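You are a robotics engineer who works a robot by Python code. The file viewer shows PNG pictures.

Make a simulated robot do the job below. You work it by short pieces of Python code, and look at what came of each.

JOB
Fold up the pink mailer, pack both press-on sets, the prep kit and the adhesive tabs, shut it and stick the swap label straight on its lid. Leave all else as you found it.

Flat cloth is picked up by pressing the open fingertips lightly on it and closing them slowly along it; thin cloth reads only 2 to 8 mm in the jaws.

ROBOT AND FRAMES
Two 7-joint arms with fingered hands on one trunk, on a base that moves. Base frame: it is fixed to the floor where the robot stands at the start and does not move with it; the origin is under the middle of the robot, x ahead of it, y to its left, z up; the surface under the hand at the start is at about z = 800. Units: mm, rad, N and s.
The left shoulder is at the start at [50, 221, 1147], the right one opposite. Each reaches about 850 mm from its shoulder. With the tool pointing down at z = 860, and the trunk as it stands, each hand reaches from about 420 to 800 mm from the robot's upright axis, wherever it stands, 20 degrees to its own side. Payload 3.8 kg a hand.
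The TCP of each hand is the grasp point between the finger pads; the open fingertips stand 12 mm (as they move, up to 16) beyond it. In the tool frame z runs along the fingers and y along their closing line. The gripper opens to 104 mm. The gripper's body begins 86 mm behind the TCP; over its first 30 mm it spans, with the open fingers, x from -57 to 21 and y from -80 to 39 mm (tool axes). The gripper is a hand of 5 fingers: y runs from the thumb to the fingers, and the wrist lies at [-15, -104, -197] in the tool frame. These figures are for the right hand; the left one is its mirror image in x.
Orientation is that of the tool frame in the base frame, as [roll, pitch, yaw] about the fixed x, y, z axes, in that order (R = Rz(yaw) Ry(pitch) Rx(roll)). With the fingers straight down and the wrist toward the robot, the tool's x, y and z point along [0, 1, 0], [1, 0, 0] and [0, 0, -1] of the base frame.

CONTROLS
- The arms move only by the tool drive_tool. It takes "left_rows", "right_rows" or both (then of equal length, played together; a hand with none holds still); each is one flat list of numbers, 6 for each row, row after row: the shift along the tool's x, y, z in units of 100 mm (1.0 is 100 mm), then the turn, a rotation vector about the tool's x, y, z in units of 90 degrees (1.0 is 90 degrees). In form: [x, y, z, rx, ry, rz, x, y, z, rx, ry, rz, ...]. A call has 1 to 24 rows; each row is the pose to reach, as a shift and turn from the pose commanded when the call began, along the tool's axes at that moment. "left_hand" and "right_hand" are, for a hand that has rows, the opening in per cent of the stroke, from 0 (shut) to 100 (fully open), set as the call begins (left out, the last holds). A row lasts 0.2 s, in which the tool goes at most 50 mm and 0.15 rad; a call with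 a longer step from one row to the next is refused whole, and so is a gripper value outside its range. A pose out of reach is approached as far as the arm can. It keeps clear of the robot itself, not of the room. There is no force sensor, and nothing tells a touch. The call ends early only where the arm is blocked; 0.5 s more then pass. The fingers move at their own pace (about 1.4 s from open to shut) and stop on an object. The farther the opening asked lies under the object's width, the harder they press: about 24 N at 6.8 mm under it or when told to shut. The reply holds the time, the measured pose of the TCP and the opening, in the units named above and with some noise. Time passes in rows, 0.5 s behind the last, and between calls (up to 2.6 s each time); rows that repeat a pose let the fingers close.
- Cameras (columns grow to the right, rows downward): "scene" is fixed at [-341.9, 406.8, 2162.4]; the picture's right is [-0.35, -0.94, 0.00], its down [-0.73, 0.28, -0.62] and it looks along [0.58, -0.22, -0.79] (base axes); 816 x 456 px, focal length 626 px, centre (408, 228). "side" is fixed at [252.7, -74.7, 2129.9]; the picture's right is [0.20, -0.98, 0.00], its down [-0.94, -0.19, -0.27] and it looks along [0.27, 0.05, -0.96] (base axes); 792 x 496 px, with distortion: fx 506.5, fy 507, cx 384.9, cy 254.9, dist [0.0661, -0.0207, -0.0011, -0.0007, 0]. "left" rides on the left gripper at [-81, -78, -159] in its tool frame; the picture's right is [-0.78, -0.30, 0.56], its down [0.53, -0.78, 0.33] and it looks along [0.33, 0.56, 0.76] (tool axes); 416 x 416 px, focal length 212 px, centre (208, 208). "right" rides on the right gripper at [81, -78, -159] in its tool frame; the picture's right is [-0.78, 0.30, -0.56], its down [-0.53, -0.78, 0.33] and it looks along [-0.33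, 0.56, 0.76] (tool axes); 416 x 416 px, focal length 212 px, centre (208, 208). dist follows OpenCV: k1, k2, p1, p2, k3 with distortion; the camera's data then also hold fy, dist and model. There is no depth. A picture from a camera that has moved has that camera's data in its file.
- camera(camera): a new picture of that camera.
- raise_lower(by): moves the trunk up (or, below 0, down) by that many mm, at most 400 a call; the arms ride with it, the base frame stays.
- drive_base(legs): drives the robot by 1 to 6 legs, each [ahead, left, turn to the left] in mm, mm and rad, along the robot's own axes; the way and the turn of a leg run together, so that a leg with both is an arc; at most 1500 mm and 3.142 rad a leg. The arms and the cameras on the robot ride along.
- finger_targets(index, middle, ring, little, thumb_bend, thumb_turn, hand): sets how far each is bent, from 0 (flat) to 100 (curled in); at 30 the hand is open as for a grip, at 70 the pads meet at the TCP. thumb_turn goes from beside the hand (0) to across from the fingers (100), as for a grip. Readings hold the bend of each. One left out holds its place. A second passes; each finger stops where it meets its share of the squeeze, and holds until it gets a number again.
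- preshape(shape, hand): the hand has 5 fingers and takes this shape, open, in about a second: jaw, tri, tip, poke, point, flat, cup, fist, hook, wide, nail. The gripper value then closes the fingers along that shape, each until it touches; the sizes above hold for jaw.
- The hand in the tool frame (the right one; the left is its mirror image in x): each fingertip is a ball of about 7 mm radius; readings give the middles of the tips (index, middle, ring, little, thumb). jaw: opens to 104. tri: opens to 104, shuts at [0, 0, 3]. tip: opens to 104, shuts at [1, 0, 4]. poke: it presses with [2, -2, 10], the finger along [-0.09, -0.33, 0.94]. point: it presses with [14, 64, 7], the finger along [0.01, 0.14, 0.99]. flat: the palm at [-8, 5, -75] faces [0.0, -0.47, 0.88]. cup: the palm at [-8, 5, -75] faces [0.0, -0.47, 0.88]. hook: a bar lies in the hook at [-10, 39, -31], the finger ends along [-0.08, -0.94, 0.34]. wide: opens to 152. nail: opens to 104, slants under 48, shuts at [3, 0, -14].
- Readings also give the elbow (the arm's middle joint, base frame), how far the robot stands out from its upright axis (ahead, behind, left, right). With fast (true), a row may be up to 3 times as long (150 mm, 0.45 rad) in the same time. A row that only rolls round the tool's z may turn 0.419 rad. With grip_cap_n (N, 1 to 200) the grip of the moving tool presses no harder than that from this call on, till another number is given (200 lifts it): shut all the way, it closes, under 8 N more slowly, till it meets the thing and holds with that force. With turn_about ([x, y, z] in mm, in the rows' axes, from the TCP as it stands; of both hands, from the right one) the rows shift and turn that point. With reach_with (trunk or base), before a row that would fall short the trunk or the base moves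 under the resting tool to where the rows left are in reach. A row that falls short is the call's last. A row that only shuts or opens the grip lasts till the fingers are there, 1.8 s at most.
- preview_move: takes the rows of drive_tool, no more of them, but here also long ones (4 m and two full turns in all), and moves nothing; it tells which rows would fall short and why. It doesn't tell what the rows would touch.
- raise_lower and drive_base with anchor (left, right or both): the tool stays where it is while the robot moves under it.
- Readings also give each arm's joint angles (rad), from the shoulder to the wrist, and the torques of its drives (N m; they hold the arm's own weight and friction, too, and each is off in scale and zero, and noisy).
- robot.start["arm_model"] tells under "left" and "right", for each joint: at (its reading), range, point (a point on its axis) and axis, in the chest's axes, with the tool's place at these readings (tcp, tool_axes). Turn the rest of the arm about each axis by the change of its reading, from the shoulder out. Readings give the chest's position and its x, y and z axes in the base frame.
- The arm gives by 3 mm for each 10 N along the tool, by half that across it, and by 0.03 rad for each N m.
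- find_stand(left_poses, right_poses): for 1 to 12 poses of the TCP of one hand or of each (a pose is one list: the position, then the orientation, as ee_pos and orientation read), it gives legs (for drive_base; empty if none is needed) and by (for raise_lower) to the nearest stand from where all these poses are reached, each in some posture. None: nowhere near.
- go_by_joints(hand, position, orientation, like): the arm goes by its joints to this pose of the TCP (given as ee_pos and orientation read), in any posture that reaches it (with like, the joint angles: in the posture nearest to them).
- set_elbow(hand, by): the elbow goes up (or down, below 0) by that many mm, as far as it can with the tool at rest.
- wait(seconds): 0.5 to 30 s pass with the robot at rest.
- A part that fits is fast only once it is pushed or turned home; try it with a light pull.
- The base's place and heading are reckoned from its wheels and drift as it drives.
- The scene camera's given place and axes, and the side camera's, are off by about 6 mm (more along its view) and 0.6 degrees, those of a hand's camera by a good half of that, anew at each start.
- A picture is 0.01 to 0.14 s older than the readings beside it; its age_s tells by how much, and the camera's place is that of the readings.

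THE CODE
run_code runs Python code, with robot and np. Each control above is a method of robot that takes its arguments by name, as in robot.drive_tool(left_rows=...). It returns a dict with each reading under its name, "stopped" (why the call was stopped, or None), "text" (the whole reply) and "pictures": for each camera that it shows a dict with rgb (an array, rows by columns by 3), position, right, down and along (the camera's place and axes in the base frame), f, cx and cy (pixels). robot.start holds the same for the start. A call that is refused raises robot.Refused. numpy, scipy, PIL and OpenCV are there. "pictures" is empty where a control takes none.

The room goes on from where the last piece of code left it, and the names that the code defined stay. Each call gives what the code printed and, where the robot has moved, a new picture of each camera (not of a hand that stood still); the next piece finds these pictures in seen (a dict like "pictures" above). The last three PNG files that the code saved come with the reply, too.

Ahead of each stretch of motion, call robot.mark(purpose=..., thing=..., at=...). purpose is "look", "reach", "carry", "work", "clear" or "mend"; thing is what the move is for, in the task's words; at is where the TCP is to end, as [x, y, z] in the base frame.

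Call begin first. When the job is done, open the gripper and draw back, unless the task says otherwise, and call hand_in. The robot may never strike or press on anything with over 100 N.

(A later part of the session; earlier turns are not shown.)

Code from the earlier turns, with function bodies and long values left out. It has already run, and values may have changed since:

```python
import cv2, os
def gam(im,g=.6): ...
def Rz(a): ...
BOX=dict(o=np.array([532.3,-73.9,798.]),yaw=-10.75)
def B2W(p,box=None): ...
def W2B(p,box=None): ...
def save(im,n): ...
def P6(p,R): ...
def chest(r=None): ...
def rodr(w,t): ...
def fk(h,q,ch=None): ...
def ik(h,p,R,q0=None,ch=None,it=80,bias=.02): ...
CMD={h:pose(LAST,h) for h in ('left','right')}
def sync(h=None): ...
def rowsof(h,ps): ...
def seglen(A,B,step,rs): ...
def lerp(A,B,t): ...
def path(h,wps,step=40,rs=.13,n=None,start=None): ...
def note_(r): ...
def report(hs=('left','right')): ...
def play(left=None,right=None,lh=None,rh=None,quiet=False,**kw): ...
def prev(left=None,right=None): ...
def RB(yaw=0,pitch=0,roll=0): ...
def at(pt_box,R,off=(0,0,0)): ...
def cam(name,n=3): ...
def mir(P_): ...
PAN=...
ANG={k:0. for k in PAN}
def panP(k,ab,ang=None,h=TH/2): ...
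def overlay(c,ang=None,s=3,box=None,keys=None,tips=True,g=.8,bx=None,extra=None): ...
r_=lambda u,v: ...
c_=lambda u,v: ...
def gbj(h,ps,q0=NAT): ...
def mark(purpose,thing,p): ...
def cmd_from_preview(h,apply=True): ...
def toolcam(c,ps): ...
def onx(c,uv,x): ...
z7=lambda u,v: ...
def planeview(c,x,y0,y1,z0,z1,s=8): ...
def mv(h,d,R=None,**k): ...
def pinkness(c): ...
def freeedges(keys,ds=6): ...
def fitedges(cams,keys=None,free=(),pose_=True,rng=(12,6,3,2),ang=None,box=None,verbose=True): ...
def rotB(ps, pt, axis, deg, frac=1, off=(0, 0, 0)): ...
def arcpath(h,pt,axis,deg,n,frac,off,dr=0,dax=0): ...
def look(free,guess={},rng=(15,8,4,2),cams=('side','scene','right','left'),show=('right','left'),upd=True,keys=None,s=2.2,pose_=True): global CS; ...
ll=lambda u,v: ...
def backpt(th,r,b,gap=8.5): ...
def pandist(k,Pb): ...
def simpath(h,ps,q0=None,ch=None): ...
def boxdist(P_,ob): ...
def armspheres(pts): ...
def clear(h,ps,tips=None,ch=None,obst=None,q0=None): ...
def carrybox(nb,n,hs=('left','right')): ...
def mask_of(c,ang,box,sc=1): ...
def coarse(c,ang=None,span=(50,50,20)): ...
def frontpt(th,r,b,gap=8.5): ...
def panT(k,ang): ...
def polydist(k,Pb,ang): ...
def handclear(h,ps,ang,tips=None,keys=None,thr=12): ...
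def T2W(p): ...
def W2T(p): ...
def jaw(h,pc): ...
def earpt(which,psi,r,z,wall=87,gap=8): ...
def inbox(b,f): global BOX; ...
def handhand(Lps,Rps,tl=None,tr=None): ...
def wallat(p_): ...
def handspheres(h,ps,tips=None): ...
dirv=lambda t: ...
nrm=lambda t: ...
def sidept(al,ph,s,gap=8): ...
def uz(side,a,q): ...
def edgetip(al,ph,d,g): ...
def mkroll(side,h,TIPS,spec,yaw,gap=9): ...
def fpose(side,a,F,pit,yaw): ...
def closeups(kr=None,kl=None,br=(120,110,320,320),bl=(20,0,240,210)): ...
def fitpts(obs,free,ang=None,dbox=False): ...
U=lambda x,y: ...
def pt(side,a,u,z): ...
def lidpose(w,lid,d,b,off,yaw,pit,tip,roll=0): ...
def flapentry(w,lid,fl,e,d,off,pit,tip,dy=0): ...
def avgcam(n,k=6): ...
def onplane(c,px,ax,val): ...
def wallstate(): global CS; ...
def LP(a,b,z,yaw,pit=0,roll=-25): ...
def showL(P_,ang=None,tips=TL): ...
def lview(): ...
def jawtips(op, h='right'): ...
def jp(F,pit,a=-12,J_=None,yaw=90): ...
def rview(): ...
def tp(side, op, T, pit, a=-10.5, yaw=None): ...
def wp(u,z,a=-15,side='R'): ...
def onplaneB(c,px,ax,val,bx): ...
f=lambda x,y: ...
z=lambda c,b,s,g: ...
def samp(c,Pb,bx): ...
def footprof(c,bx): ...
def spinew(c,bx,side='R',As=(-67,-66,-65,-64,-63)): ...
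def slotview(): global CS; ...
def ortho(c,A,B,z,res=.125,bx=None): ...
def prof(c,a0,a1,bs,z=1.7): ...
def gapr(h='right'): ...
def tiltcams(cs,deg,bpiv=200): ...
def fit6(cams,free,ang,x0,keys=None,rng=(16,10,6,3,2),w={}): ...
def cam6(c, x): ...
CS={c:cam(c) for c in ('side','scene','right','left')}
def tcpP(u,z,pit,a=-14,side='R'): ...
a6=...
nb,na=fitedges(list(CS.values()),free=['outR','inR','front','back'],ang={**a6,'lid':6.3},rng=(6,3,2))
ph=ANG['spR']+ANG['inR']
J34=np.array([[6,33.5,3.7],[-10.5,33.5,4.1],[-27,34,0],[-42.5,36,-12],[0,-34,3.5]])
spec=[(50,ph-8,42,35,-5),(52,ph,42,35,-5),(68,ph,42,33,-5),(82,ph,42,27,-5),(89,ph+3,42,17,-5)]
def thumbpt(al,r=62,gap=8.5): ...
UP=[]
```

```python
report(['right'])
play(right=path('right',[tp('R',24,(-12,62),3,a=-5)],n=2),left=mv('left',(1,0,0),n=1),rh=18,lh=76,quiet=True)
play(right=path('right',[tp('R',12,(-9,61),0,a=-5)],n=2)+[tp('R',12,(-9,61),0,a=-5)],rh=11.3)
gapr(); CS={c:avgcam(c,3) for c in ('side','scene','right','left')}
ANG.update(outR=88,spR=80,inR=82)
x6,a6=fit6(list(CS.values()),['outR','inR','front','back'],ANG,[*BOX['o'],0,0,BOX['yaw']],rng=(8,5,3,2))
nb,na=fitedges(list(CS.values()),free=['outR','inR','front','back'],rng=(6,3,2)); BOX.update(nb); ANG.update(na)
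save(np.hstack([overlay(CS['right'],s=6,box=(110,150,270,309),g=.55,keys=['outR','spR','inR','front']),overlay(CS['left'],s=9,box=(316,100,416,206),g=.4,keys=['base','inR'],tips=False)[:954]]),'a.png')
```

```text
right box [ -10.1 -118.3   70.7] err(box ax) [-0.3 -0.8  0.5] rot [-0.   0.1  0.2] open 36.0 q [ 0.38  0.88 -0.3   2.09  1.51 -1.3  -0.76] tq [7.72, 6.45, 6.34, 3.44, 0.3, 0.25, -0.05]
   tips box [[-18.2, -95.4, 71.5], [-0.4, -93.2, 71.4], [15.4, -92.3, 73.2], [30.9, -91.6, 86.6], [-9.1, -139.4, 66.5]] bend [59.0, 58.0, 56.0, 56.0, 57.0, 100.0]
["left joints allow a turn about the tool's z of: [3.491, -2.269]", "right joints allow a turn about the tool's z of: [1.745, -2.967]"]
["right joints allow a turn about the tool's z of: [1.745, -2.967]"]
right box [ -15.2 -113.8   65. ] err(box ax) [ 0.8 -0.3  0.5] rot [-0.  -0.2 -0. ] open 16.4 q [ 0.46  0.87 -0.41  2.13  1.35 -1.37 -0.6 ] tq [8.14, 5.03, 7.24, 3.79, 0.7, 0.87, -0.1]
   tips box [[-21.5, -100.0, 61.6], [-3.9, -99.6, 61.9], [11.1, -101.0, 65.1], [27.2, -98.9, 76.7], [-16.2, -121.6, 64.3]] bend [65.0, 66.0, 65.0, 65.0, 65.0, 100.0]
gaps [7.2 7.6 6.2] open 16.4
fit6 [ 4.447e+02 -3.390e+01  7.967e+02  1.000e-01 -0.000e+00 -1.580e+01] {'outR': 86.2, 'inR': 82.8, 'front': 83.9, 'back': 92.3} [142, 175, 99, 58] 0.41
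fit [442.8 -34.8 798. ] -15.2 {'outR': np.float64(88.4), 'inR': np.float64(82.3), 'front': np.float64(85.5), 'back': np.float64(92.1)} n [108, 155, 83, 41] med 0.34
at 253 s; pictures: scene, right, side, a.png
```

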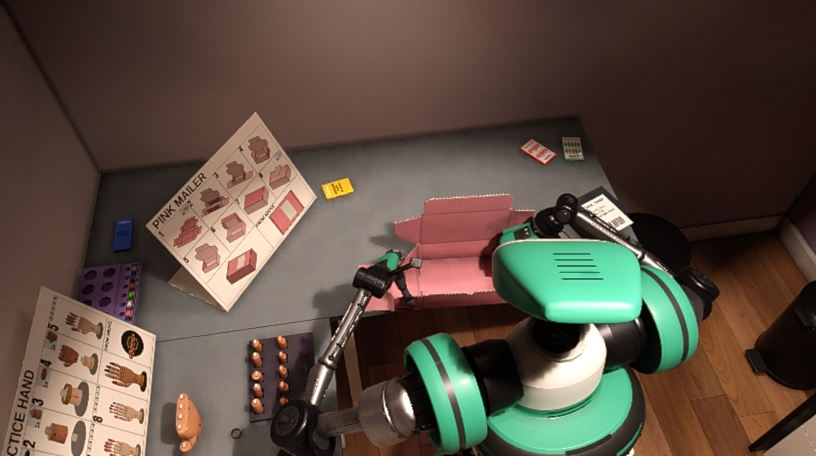

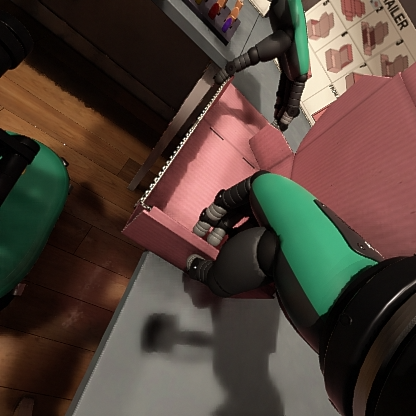

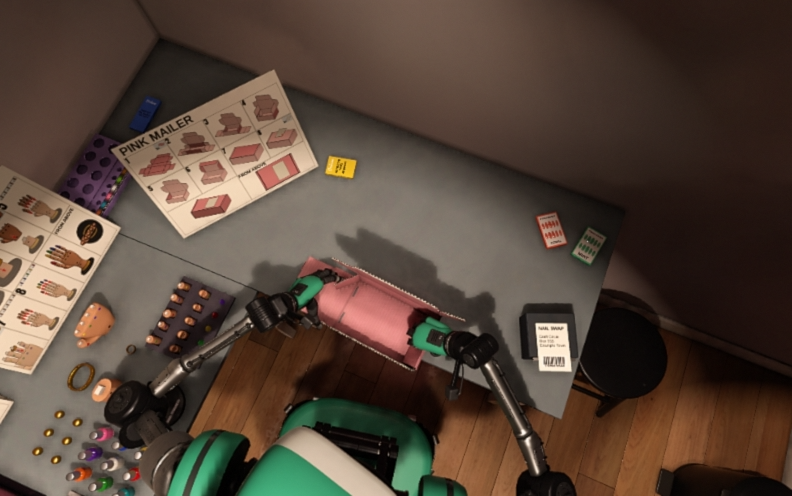

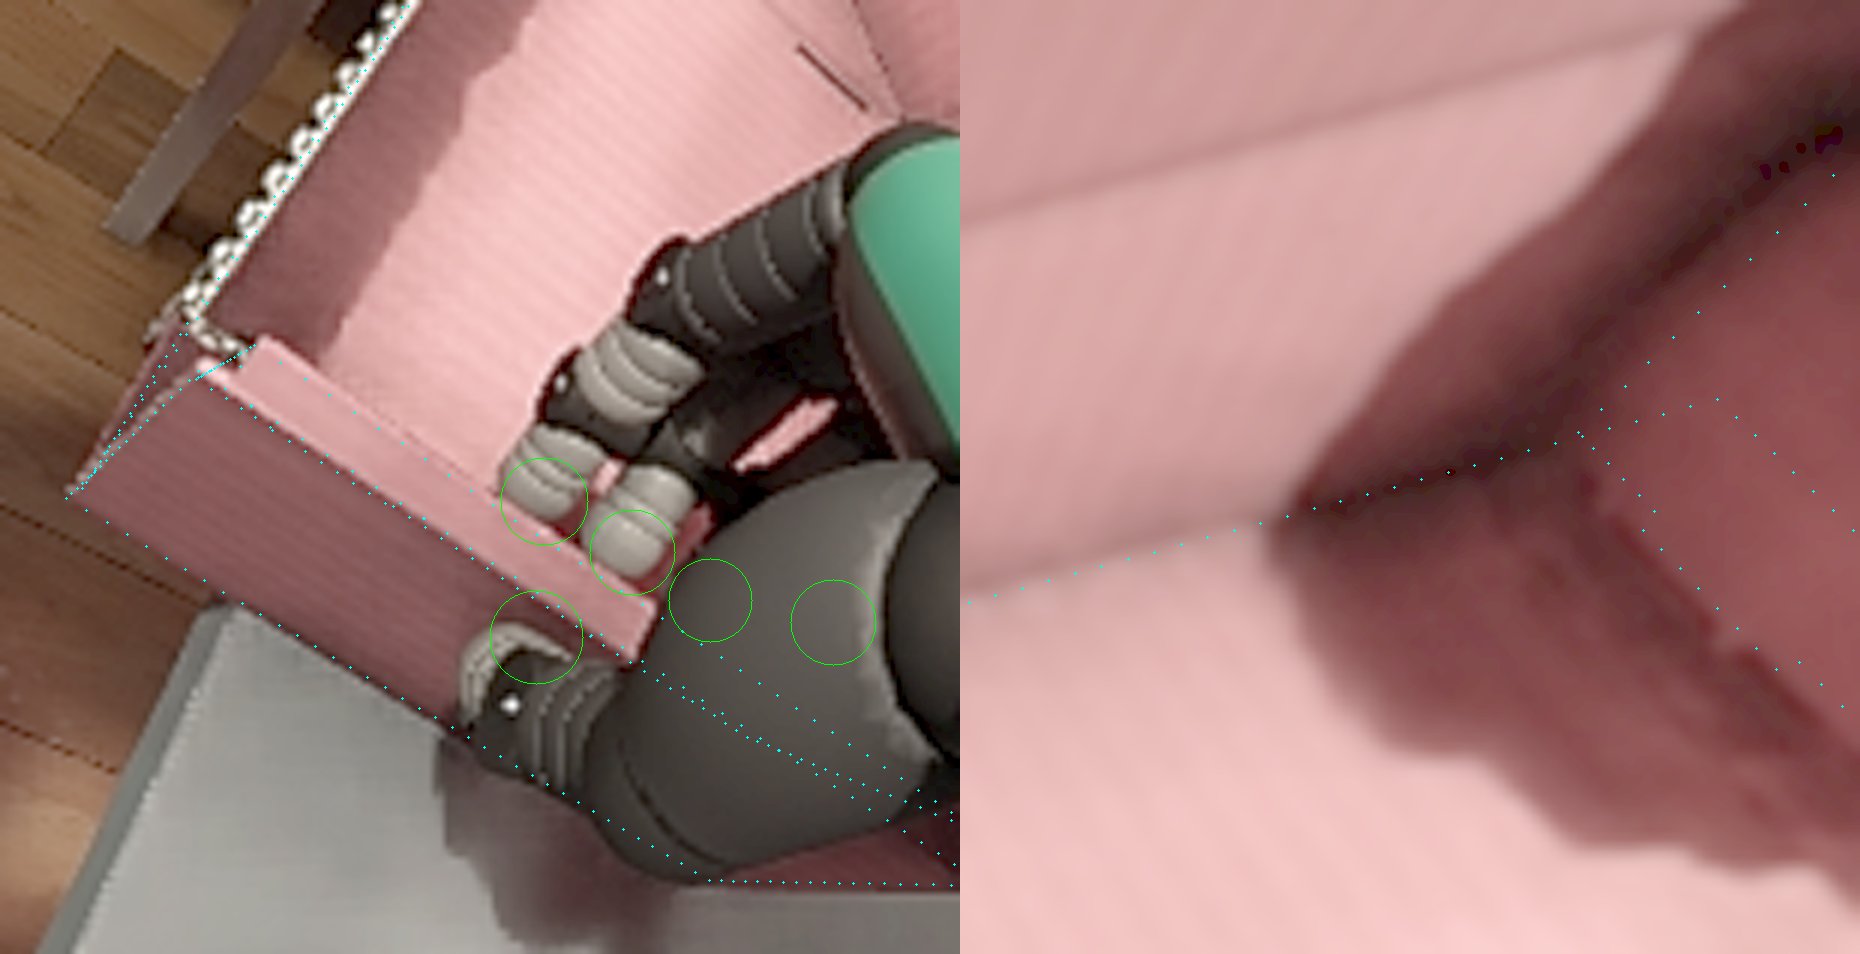

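```python
import inspect
report()
CS={c:avgcam(c,4) for c in ('side','scene','right','left')}
save(np.hstack([gam(cv2.resize(CS['right']['rgb'],None,fx=2.3,fy=2.3,interpolation=cv2.INTER_CUBIC),.7),gam(cv2.resize(CS['left']['rgb'],None,fx=2.3,fy=2.3,interpolation=cv2.INTER_CUBIC),.7)]),'a.png')
save(gam(cv2.resize(CS['side']['rgb'],None,fx=2,fy=2,interpolation=cv2.INTER_CUBIC),.8),'b.png')
save(gam(cv2.resize(CS['scene']['rgb'],None,fx=2,fy=2,interpolation=cv2.INTER_CUBIC),.8),'c.png')
print(PAN)
```

```text
left box [-19.2 150.   57. ] err(box ax) [0.9 1.2 0.1] rot [ 0.1 -0.1  0.2] open 108.9 q [ 0.51  0.94 -0.6   2.15  0.9  -1.03  0.83] tq [8.58, 5.28, 3.64, 5.54, -0.15, 0.88, 0.35]
   tips box [[40.7, 151.3, 56.1], [35.3, 163.7, 47.5], [34.2, 180.5, 44.1], [30.5, 202.3, 53.6], [-73.0, 143.9, 56.0]] bend [31.0, 32.0, 33.0, 33.0, 38.0, 98.0]
right box [ -11.9 -114.    65. ] err(box ax) [ 0.8 -0.3  0.5] rot [-0.  -0.2 -0. ] open 16.4 q [ 0.46  0.87 -0.41  2.13  1.35 -1.37 -0.6 ] tq [8.14, 5.03, 7.24, 3.79, 0.7, 0.87, -0.1]
   tips box [[-18.7, -100.5, 61.6], [-1.1, -99.4, 61.9], [13.9, -100.3, 65.1], [30.0, -97.6, 76.7], [-12.6, -121.9, 64.3]] bend [65.0, 66.0, 65.0, 65.0, 65.0, 100.0]
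{'base': (None, None, None, [(-74.2, -118.5), (74.2, -118.5), (74.2, 118.5), (-74.2, 118.5)]), 'front': ('base', (-74.2, 0), (0, 1), [(-74.2, -115.5), (-147.5, -115.5), (-147.5, 115.5), (-74.2, 115.5)]), 'back': ('base', (74.2, 0), (0, -1), [(74.2, -115.5), (146.8, -115.5), (146.8, 115.5), (74.2, 115.5)]), 'lid': ('back', (146.8, 0), (0, -1), [(146.8, -107.5), (290.7, -107.5), (290.7, 107.5), (146.8, 107.5)]), 'tuck': ('lid', (290.7, 0), (0, -1), [(290.7, -103), (342, -103), (354, -98), (359.5, -86), (359.5, 86), (354, 98), (342, 103), (290.7, 103)]), 'feL': ('front', (0, 115.5), (1, 0), [(-77, 115.5), (-77, 182), (-81, 185), (-130.5, 185), (-143, 160), (-145.5, 115.5)]), 'beL': ('back', (0, 115.5), (1, 0), [(77, 115.5), (77, 182), (81, 185), (130, 185), (142.5, 160), (145, 115.5)]), 'outL': ('base', (0, 118.5), (1, 0), [(-75.5, 118.5), (-75.5, 192), (75.5, 192), (75.5, 118.5)]), 'spL': ('outL', (0, 192), (1, 0), [(-71.5, 192), (-71.5, 199), (71.5, 199), (71.5, 192)]), 'inL': ('spL', (0, 199), (1, 0), [(-71.5, 199), (-69, 269.5), (-53, 269.5), (-52, 272), (-26, 272), (-25, 269.5), (25, 269.5), (26, 272), (52, 272), (53, 269.5), (69, 269.5), (71.5, 199)]), 'flL': ('lid', (0, 107.5), (1, 0), [(149.5, 107.5), (151, 120), (159, 136), (176, 151), (211, 171.5), (263, 171.5), (285, 107.5)]), 'feR': ('front', (0, -115.5), (-1, 0), [(-77, -115.5), (-77, -182), (-81, -185), (-130.5, -185), (-143, -160), (-145.5, -115.5)]), 'beR': ('back', (0, -115.5), (-1, 0), [(77, -115.5), (77, -182), (81, -185), (130, -185), (142.5, -160), (145, -115.5)]), 'outR': ('base', (0, -118.5), (-1, 0), [(-75.5, -118.5), (-75.5, -192), (75.5, -192), (75.5, -118.5)]), 'spR': ('outR', (0, -192), (-1, 0), [(-71.5, -192), (-71.5, -199), (71.5, -199), (71.5, -192)]), 'inR': ('spR', (0, -199), (-1, 0), [(-71.5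, -199), (-69, -269.5), (-53, -269.5), (-52, -272), (-26, -272), (-25, -269.5), (25, -269.5), (26, -272), (52, -272), (53, -269.5), (69, -269.5), (71.5, -199)]), 'flR': ('lid', (0, -107.5), (-1, 0), [(149.5, -107.5), (151, -120), (159, -136), (176, -151), (211, -171.5), (263, -171.5), (285, -107.5)])}
at 253 s; pictures: a.png, b.png, c.png
```

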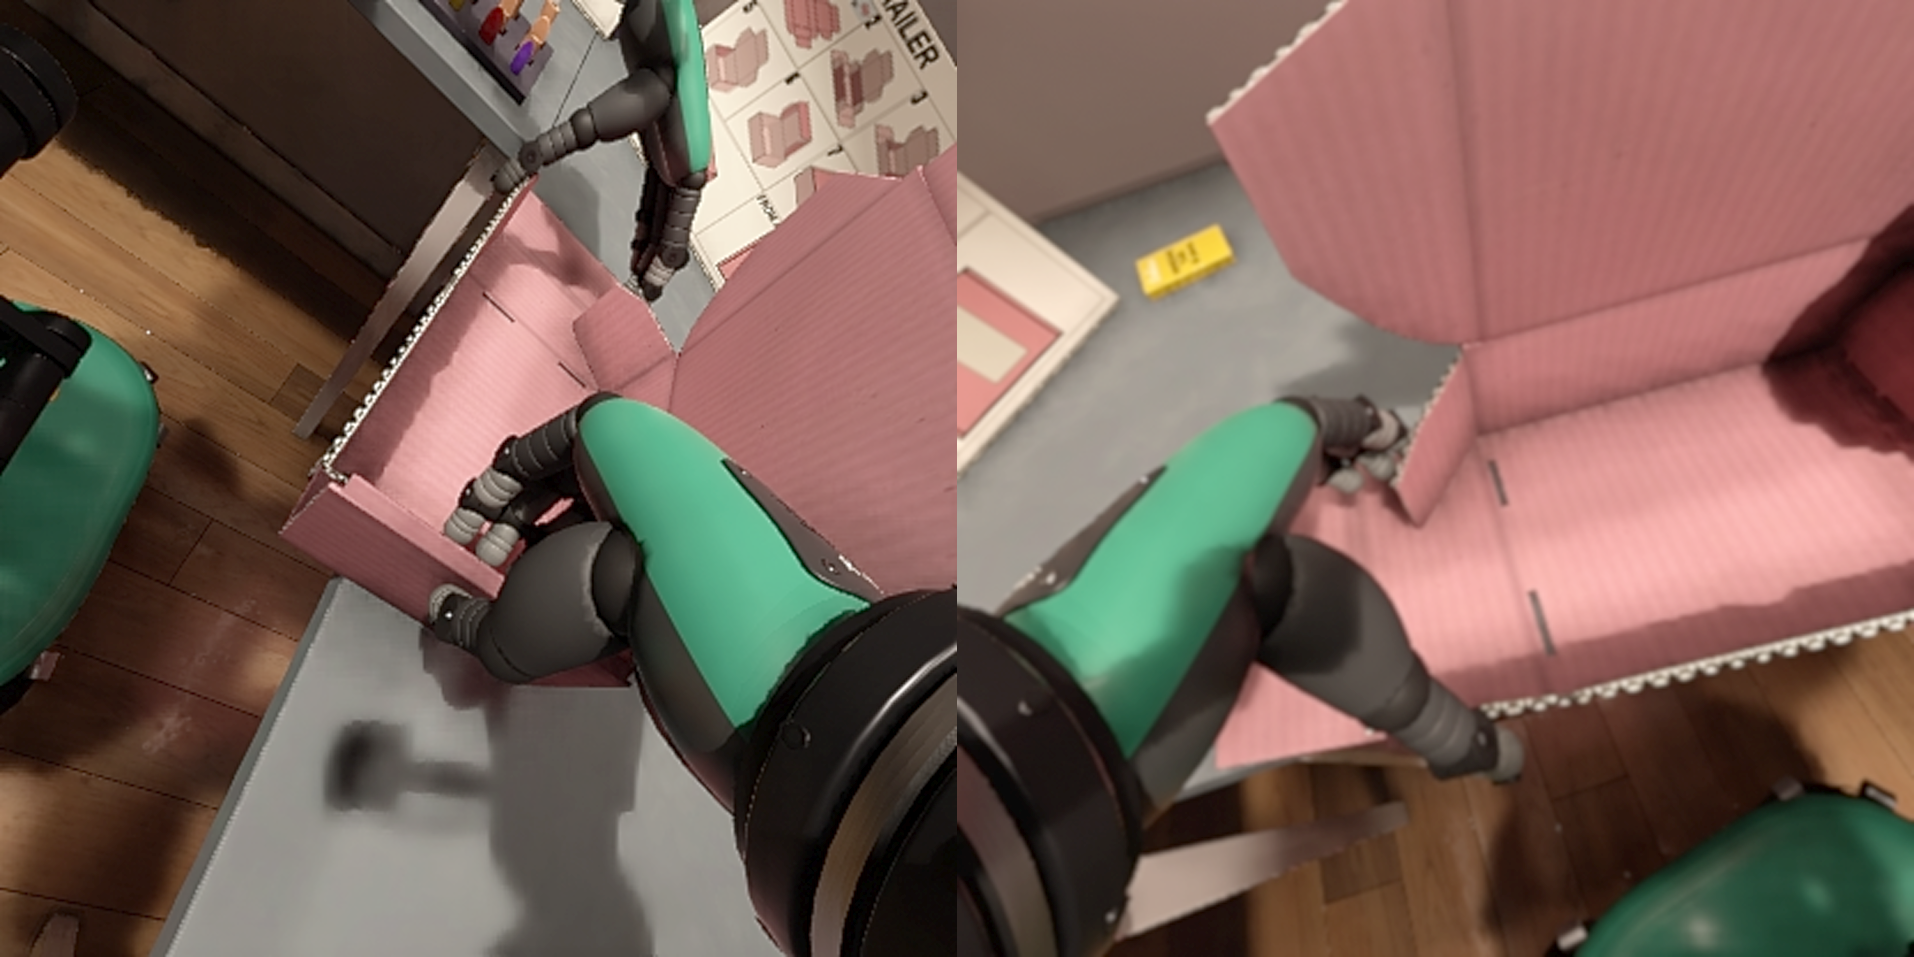

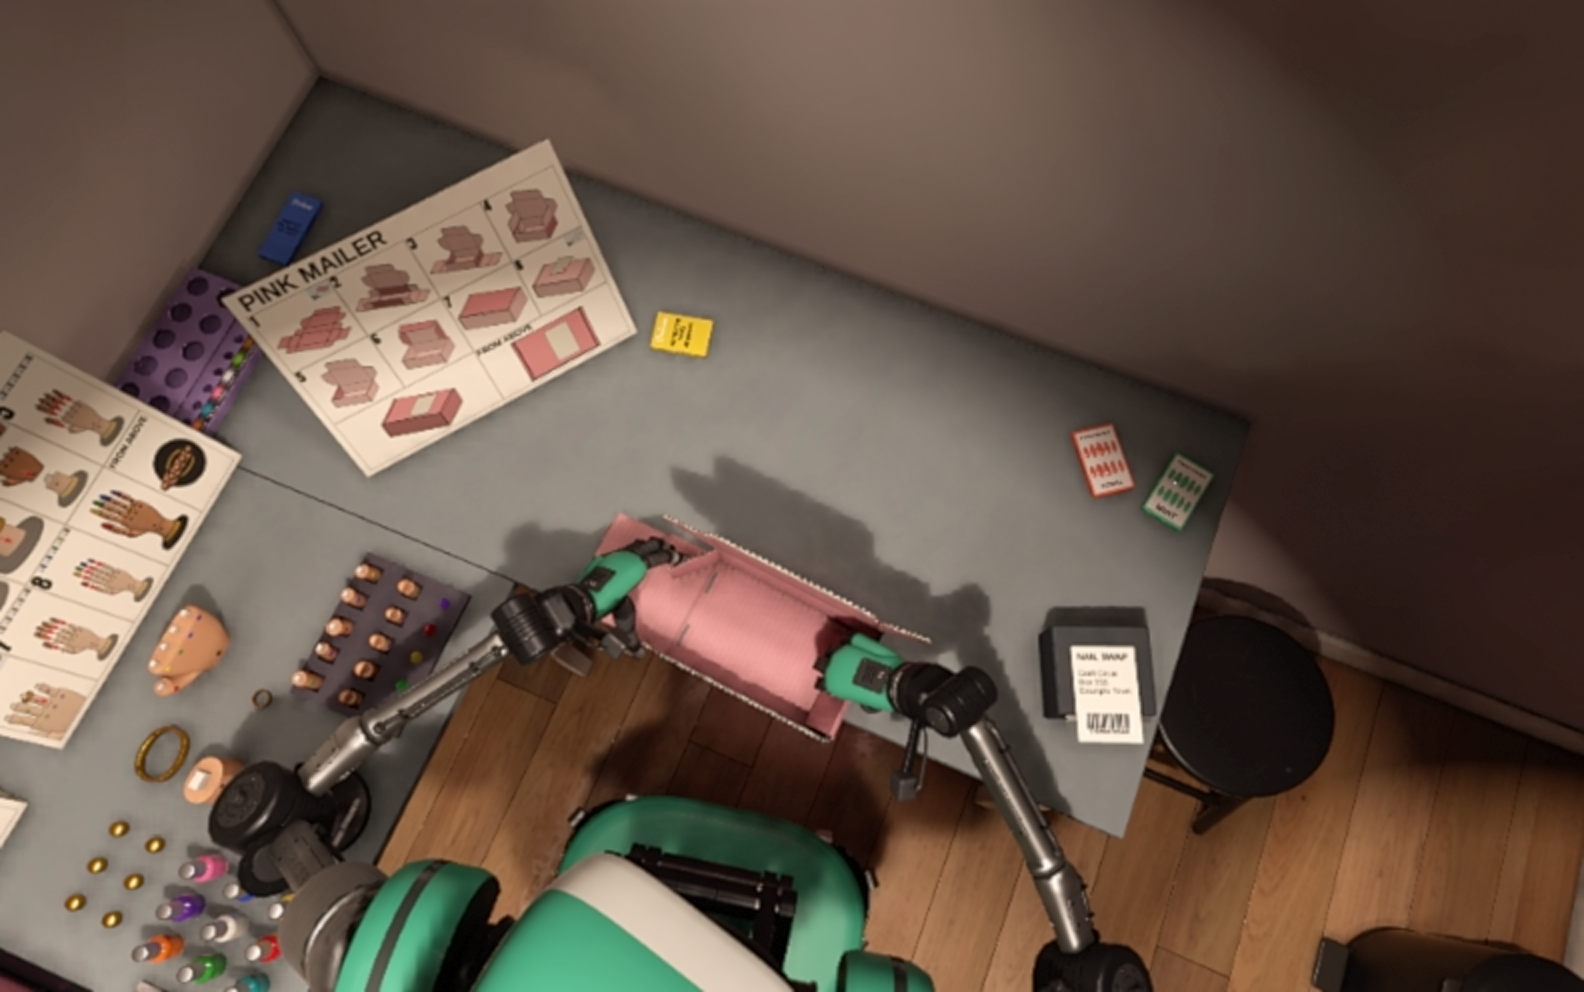

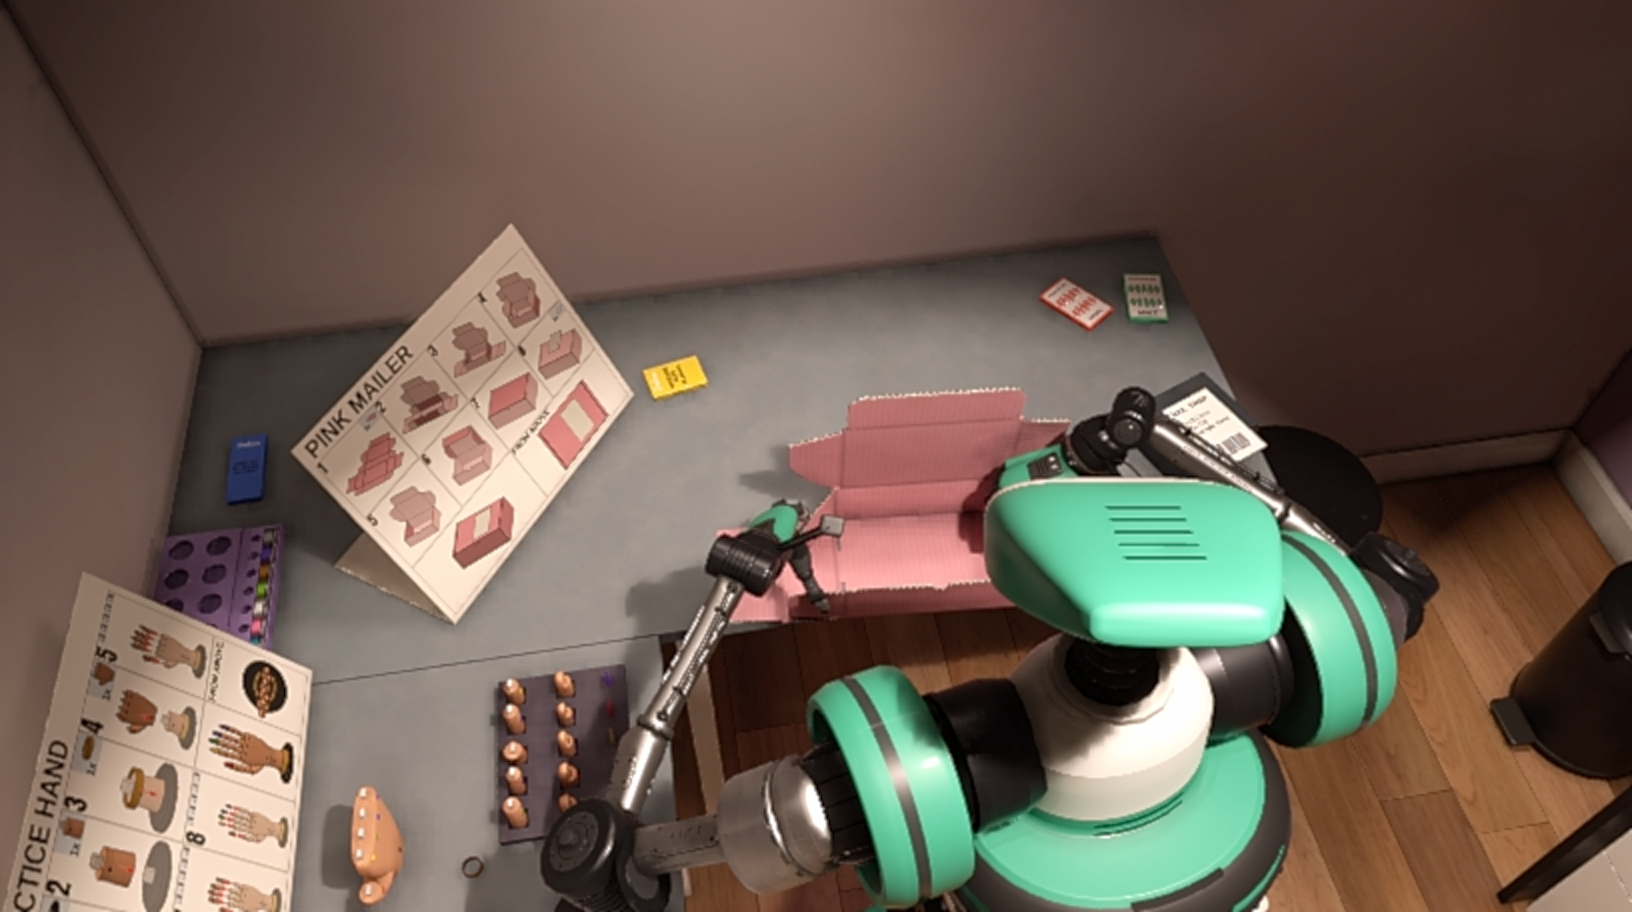

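```python
def edge_a(b,bx=None):
    A=np.array([W2T(B2W((a,b,0),bx))[0] for a in (-100,0)]); return np.interp(-143,A,[-100,0])
print([round(float(edge_a(b)),1) for b in (-118,0,118,220)])
def rotabout(P_,c,deg,d=(0,0,0)):
    R_=Rz(deg); return (c+R_@(P_[0]-c)+np.array(d,float),R_@P_[1])
c=B2W((-10,140,0)); 
for dg in (7.5,):
    nb={'o':rotabout((BOX['o'],np.eye(3)),c,dg)[0],'yaw':BOX['yaw']+dg}
    print(nb,[round(float(edge_a(b,nb)),1) for b in (-118,0,118,220)])
    PR=rotabout(CMD['right'],c,dg)
    print(prev(right=path('right',[PR,(PR[0]-[0,0,45],PR[1])])))
print(robot.start['arm_model']['right'])
```

```text
[-38.8, -48.0, -57.1, -65.1]
{'o': array([461.05120173, -37.11228688, 798.        ]), 'yaw': np.float64(-7.696991529430994)} [-72.5, -66.2, -59.9, -54.5]
every row is in reach
every row is in reach
right fingertips at the last pose, as now bent (base frame): [[429.0, -131.0, 815.0], [446.0, -132.0, 814.0], [462.0, -138.0, 818.0], [477.0, -138.0, 830.0], [432.0, -162.0, 815.0]]
{'at': [0.96185, 2.36492, -0.6648, 2.43561, 1.91847, -0.76428, 0.36634], 'range': [[-1.15192, 2.96706], [-0.40143, 2.56563], [-2.56563, 2.56563], [0.03491, 2.51327], [-2.86234, 2.86234], [-2.00713, 2.00713], [-3.00197, 3.00197]], 'point': [[39.7, -152.0, 0.2], [39.7, -221.0, 0.3], [-11.5, -282.4, 36.0], [-107.3, -438.7, 131.2], [1.1, -436.0, 142.5], [216.8, -380.7, 130.9], [255.8, -380.7, 92.1]], 'axis': [[0.0, -1.0, 0.0001], [-0.5718, -0.0001, -0.8204], [-0.5851, -0.7009, 0.4079], [-0.0998, 0.5614, 0.8215], [0.9674, 0.2479, -0.0519], [0.2529, -0.9336, 0.254], [0.7084, -0.0001, -0.7058]], 'slides': [False, False, False, False, False, False, False], 'tcp': [348.1, -365.8, -49.6], 'tool_axes': [[0.0, 1.0, -0.0002], [0.99, 0.0, 0.141], [0.141, -0.0002, -0.99]]}
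at 253 s; pictures: scene, side
```

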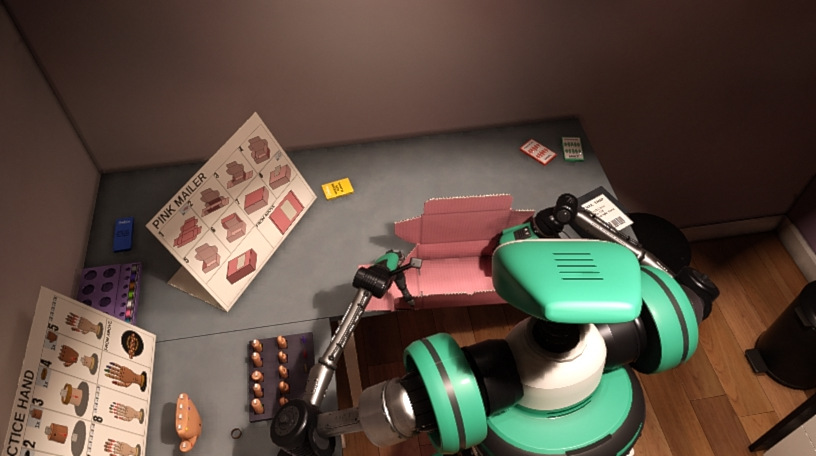

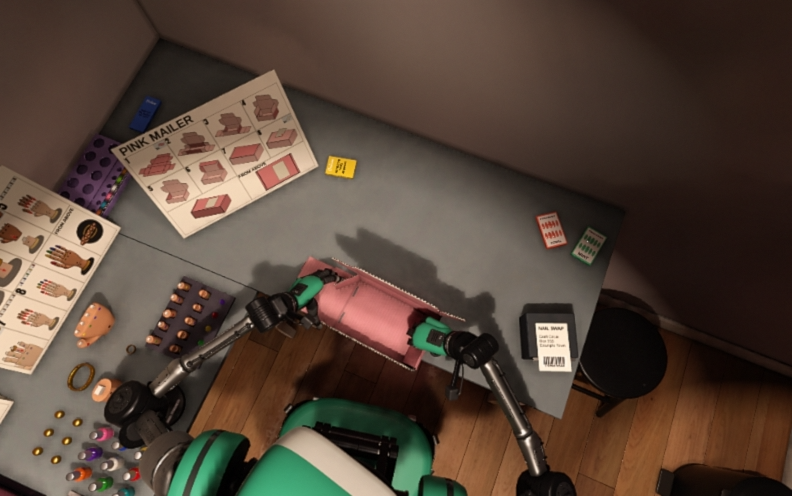

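```python
BOX_old=dict(BOX)
BOX.update(nb)
POKE=np.array([[-2,-1,3.4],[11,-5,-58],[27,-5,-60],[42,-5,-62],[5,-20,-35.]])
fdir=np.array([.09,-.33,.94])
Rp=[wp(4.5,z,a=-10) for z in (60,20)]
res=[]
for yaw in range(-110,11,15):
  for pit in (15,25,35,45,55):
    for roll in (-30,-15,0,15,30):
        R_=RB(yaw,pit,roll); fd=(R_@fdir); tilt=np.degrees(np.arccos(-fd[2]))
        if tilt>36: continue
        P_=at(uz('R',-56,(6.5,83)),R_,POKE[0])
        hh=handhand([P_],Rp,tl=POKE)
        if hh<5: continue
        hc=handclear('left',P_,{**ANG,'front':88,'back':90},POKE,keys=['front','lid','flR','back'],thr=40)
        q,e,er,pts=ik('left',P_[0],P_[1])
        camb=W2B(P_[0]+P_[1]@np.array([-81,-78,-159]))
        res.append((hh,yaw,pit,roll,round(tilt),round(e),q.round(2).tolist(),camb.round(0).tolist(),{k:v[0] for k,v in hc.items()},pts[5].round(0).tolist(),pts[3].round(0).tolist()))
for r_ in sorted(res,key=lambda r:-r[0])[:40]: print(r_)
BOX.update(BOX_old)
```

```text
(20, -20, 35, 15, 25, 0, [0.42, 0.16, -1.23, 2.11, -0.65, -1.21, 0.65], [-237.0, -152.0, 148.0], {'front': 13.6}, [209.0, -57.0, 987.0], [140.0, 243.0, 870.0])
(20, -20, 45, 0, 26, 0, [0.29, 0.27, -1.17, 2.12, -0.82, -0.91, 0.99], [-242.0, -128.0, 143.0], {'front': 13.6}, [208.0, -26.0, 950.0], [104.0, 275.0, 865.0])
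(20, -20, 45, 15, 32, 0, [0.35, 0.24, -1.24, 2.1, -0.87, -1.0, 0.79], [-247.0, -140.0, 121.0], {'front': 13.6}, [200.0, -42.0, 952.0], [118.0, 265.0, 866.0])
(20, -20, 55, 0, 36, 0, [0.17, 0.28, -1.13, 2.06, -1.19, -0.72, 1.24], [-250.0, -126.0, 113.0], {'front': 13.6}, [200.0, -22.0, 911.0], [72.0, 277.0, 861.0])
(20, -5, 45, -15, 27, 0, [0.19, 0.14, -1.18, 2.04, -1.08, -1.07, 1.34], [-230.0, -158.0, 162.0], {'front': 13.6}, [188.0, -60.0, 943.0], [76.0, 237.0, 856.0])
(20, -5, 45, 0, 26, 0, [0.24, 0.1, -1.23, 2.01, -1.09, -1.16, 1.09], [-232.0, -176.0, 143.0], {'front': 13.6}, [184.0, -77.0, 950.0], [89.0, 225.0, 857.0])
(20, -5, 45, 15, 32, 0, [0.27, 0.05, -1.26, 1.96, -1.12, -1.22, 0.84], [-233.0, -189.0, 121.0], {'front': 13.6}, [180.0, -95.0, 952.0], [95.0, 209.0, 858.0])
(20, -5, 55, 0, 36, 0, [0.21, 0.14, -1.25, 1.94, -1.35, -1.07, 1.3], [-239.0, -175.0, 113.0], {'front': 13.6}, [176.0, -75.0, 911.0], [80.0, 235.0, 857.0])
(20, 10, 45, -30, 35, 0, [0.12, 0.01, -1.19, 1.91, -1.33, -1.22, 1.7], [-216.0, -179.0, 175.0], {'front': 9.9}, [174.0, -100.0, 932.0], [54.0, 197.0, 856.0])
(20, 10, 45, -15, 27, 0, [0.15, -0.04, -1.22, 1.88, -1.32, -1.29, 1.42], [-212.0, -201.0, 162.0], {'front': 13.6}, [174.0, -115.0, 943.0], [64.0, 183.0, 858.0])
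(20, 10, 45, 0, 26, 0, [0.18, -0.09, -1.23, 1.83, -1.32, -1.35, 1.16], [-209.0, -219.0, 143.0], {'front': 13.6}, [175.0, -132.0, 950.0], [71.0, 167.0, 861.0])
(20, 10, 45, 15, 32, 0, [0.21, -0.15, -1.25, 1.77, -1.34, -1.4, 0.92], [-207.0, -232.0, 121.0], {'front': 13.6}, [176.0, -151.0, 952.0], [78.0, 152.0, 865.0])
(20, 10, 55, 0, 36, 0, [0.18, -0.05, -1.27, 1.76, -1.52, -1.32, 1.32], [-217.0, -221.0, 113.0], {'front': 13.6}, [166.0, -133.0, 911.0], [71.0, 178.0, 859.0])
(19, -35, 55, 0, 36, 0, [0.1, 0.33, -0.93, 2.1, -0.75, -0.32, 0.88], [-246.0, -75.0, 113.0], {'front': 9.3}, [238.0, 24.0, 911.0], [56.0, 294.0, 864.0])
(19, -20, 45, -15, 27, 0, [0.2, 0.28, -1.08, 2.14, -0.78, -0.78, 1.18], [-236.0, -111.0, 162.0], {'front': 13.6}, [216.0, -10.0, 943.0], [82.0, 279.0, 862.0])
(19, -5, 35, 15, 25, 0, [0.29, -0.04, -1.22, 1.97, -0.95, -1.36, 0.7], [-220.0, -197.0, 148.0], {'front': 13.6}, [193.0, -107.0, 987.0], [104.0, 184.0, 862.0])
(19, -5, 45, -30, 35, 0, [0.11, 0.16, -1.11, 2.06, -1.11, -0.94, 1.59], [-228.0, -135.0, 175.0], {'front': 4.6}, [192.0, -45.0, 932.0], [54.0, 244.0, 855.0])
(18, -5, 35, 0, 16, 0, [0.29, 0.05, -1.19, 2.05, -0.85, -1.29, 0.93], [-219.0, -177.0, 172.0], {'front': 13.6}, [199.0, -80.0, 986.0], [105.0, 209.0, 860.0])
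(17, -35, 45, 15, 32, 0, [0.38, 0.39, -1.15, 2.16, -0.56, -0.72, 0.64], [-247.0, -90.0, 121.0], {'front': 13.6}, [232.0, 4.0, 952.0], [128.0, 308.0, 879.0])
(17, -20, 35, 0, 16, 0, [0.41, 0.24, -1.18, 2.15, -0.54, -1.12, 0.86], [-230.0, -133.0, 172.0], {'front': 13.6}, [222.0, -33.0, 986.0], [138.0, 265.0, 872.0])
(17, -20, 45, -30, 35, 0, [0.09, 0.26, -0.96, 2.13, -0.74, -0.63, 1.33], [-228.0, -90.0, 175.0], {'front': 9.6}, [223.0, 3.0, 932.0], [51.0, 274.0, 859.0])
(17, 10, 35, -30, 29, 0, [0.14, 0.03, -1.15, 2.02, -1.06, -1.23, 1.53], [-206.0, -163.0, 199.0], {'front': 10.9}, [188.0, -81.0, 963.0], [63.0, 203.0, 856.0])
(17, 10, 35, -15, 18, 0, [0.18, -0.05, -1.18, 1.96, -1.08, -1.35, 1.27], [-201.0, -192.0, 189.0], {'front': 13.6}, [189.0, -105.0, 978.0], [74.0, 179.0, 859.0])
(17, 10, 35, 0, 16, 0, [0.21, -0.14, -1.19, 1.88, -1.13, -1.44, 1.02], [-196.0, -217.0, 172.0], {'front': 13.6}, [190.0, -132.0, 986.0], [80.0, 154.0, 864.0])
(16, -5, 35, -30, 29, 0, [0.2, 0.19, -1.09, 2.13, -0.76, -1.02, 1.39], [-214.0, -122.0, 199.0], {'front': 8.6}, [210.0, -31.0, 963.0], [79.0, 252.0, 858.0])
(16, -5, 35, -15, 18, 0, [0.27, 0.13, -1.16, 2.1, -0.78, -1.18, 1.17], [-216.0, -151.0, 189.0], {'front': 13.6}, [205.0, -54.0, 978.0], [100.0, 234.0, 859.0])
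(15, -35, 45, 0, 26, 0, [0.32, 0.4, -1.06, 2.16, -0.44, -0.63, 0.77], [-240.0, -80.0, 143.0], {'front': 13.6}, [244.0, 18.0, 950.0], [114.0, 311.0, 876.0])
(15, -20, 35, -15, 18, 0, [0.36, 0.29, -1.1, 2.18, -0.45, -0.98, 1.04], [-221.0, -109.0, 189.0], {'front': 13.6}, [234.0, -9.0, 978.0], [124.0, 282.0, 871.0])
(14, -35, 25, 30, 36, 0, [0.6, 0.18, -1.28, 2.11, -0.39, -1.31, 0.34], [-242.0, -136.0, 143.0], {'front': 13.6}, [222.0, -59.0, 1009.0], [187.0, 246.0, 890.0])
(14, 10, 25, -30, 25, 0, [0.21, 0.05, -1.11, 2.09, -0.77, -1.29, 1.4], [-190.0, -147.0, 222.0], {'front': 11.3}, [209.0, -64.0, 992.0], [84.0, 209.0, 857.0])
(14, 10, 35, 15, 25, 0, [0.23, -0.22, -1.21, 1.78, -1.19, -1.51, 0.8], [-193.0, -237.0, 148.0], {'front': 13.6}, [191.0, -159.0, 987.0], [86.0, 131.0, 872.0])
(13, -20, 25, 30, 36, 0, [0.43, -0.03, -1.24, 1.99, -0.69, -1.45, 0.36], [-229.0, -183.0, 143.0], {'front': 13.6}, [207.0, -106.0, 1009.0], [143.0, 187.0, 872.0])
(12, -50, 25, 30, 36, 0, [0.7, 0.34, -1.27, 2.17, -0.1, -1.08, 0.23], [-241.0, -87.0, 143.0], {'front': 13.6}, [249.0, -19.0, 1009.0], [208.0, 293.0, 912.0])
(12, -35, 35, 15, 25, 0, [0.52, 0.34, -1.2, 2.18, -0.35, -0.99, 0.55], [-241.0, -104.0, 148.0], {'front': 13.6}, [236.0, -13.0, 987.0], [165.0, 293.0, 888.0])
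(12, -35, 45, -15, 27, 0, [0.25, 0.39, -0.97, 2.15, -0.3, -0.53, 0.87], [-229.0, -65.0, 162.0], {'front': 12.4}, [256.0, 30.0, 943.0], [98.0, 311.0, 872.0])
(10, -50, 55, 0, 36, 0, [0.33, 0.49, -0.98, 2.05, -0.05, -0.13, 0.48], [-230.0, -27.0, 113.0], {'front': 6.4}, [285.0, 58.0, 911.0], [117.0, 339.0, 887.0])
(10, 10, 25, -15, 11, 0, [0.25, -0.07, -1.13, 2.02, -0.83, -1.45, 1.15], [-184.0, -182.0, 214.0], {'front': 13.6}, [210.0, -96.0, 1010.0], [94.0, 175.0, 862.0])
(9, -35, 35, 0, 16, 0, [0.49, 0.38, -1.12, 2.19, -0.19, -0.88, 0.69], [-229.0, -87.0, 172.0], {'front': 13.6}, [255.0, 7.0, 986.0], [158.0, 307.0, 889.0])
(9, -20, 35, -30, 29, 0, [0.26, 0.32, -0.99, 2.18, -0.36, -0.8, 1.17], [-211.0, -81.0, 199.0], {'front': 13.6}, [245.0, 12.0, 963.0], [98.0, 290.0, 867.0])
(8, -35, 45, -30, 35, 0, [0.19, 0.37, -0.89, 2.12, -0.15, -0.44, 0.95], [-217.0, -46.0, 175.0], {'front': 9.0}, [266.0, 41.0, 932.0], [83.0, 308.0, 869.0])
at 253 s; pictures: none, as the robot has not moved
```

```python
mark('mend','pink mailer (right end back onto the table)',PR)
c=B2W((-10,140,0)); p0=CMD['right']
rows=[rotabout(p0,c,7.5*t) for t in (.12,.3,.5,.7,.88,1)]
play(right=rows)
BOX.update(nb)
nb2,na=look(['front','back','lid','feL','beL'],rng=(12,8,4,2),show=None)
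print([round(float(edge_a(b)),1) for b in (-118,0,118,220)])
report()
rview()
```

```text
["right joints allow a turn about the tool's z of: [1.92, -2.618]"]
right box [  20.9 -110.    64.8] err(box ax) [0.4 2.  0.3] rot [-0.  -0.1 -0. ] open 17.5 q [ 0.61  0.79 -0.47  1.95  1.42 -1.46 -0.79] tq [9.1, 4.17, 6.99, 4.01, 0.56, 0.75, -0.07]
   tips box [[12.6, -93.4, 60.1], [28.5, -91.2, 60.9], [45.3, -93.1, 64.0], [60.1, -89.6, 77.3], [22.5, -125.9, 61.9]] bend [62.0, 63.0, 65.0, 67.0, 64.0, 100.0]
fit [461.4 -35.5 798. ] -9.56 {'front': np.float64(88.8), 'back': np.float64(90.3), 'lid': np.float64(8.5), 'feL': np.float64(0.6), 'beL': np.float64(49.1)} n [133, 149, 70, 54] med 0.31
[-68.6, -66.2, -63.7, -61.6]
left box [-22.9 148.7  56.8] err(box ax) [ 1.   1.  -0.1] rot [ 0.1 -0.2  0.5] open 113.7 q [ 0.5   0.94 -0.6   2.15  0.89 -1.03  0.83] tq [9.15, 6.08, 3.66, 5.38, -0.01, 0.68, 0.18]
   tips box [[41.5, 143.3, 58.2], [41.3, 158.9, 49.7], [42.0, 175.7, 47.2], [38.1, 198.0, 59.0], [-89.0, 148.7, 59.6]] bend [28.0, 27.0, 26.0, 23.0, 16.0, 97.0]
right box [  -8.4 -113.9   64.8] err(box ax) [0.6 1.9 0.3] rot [-0.  -0.1 -0. ] open 17.5 q [ 0.61  0.79 -0.47  1.95  1.42 -1.46 -0.79] tq [9.1, 4.17, 6.99, 4.01, 0.56, 0.75, -0.07]
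   tips box [[-15.0, -96.5, 60.1], [1.0, -95.9, 60.9], [17.6, -99.4, 64.0], [32.7, -97.4, 77.3], [-8.3, -129.8, 61.9]] bend [62.0, 63.0, 65.0, 67.0, 64.0, 100.0]
at 255 s; pictures: scene, right, side, a.png
```

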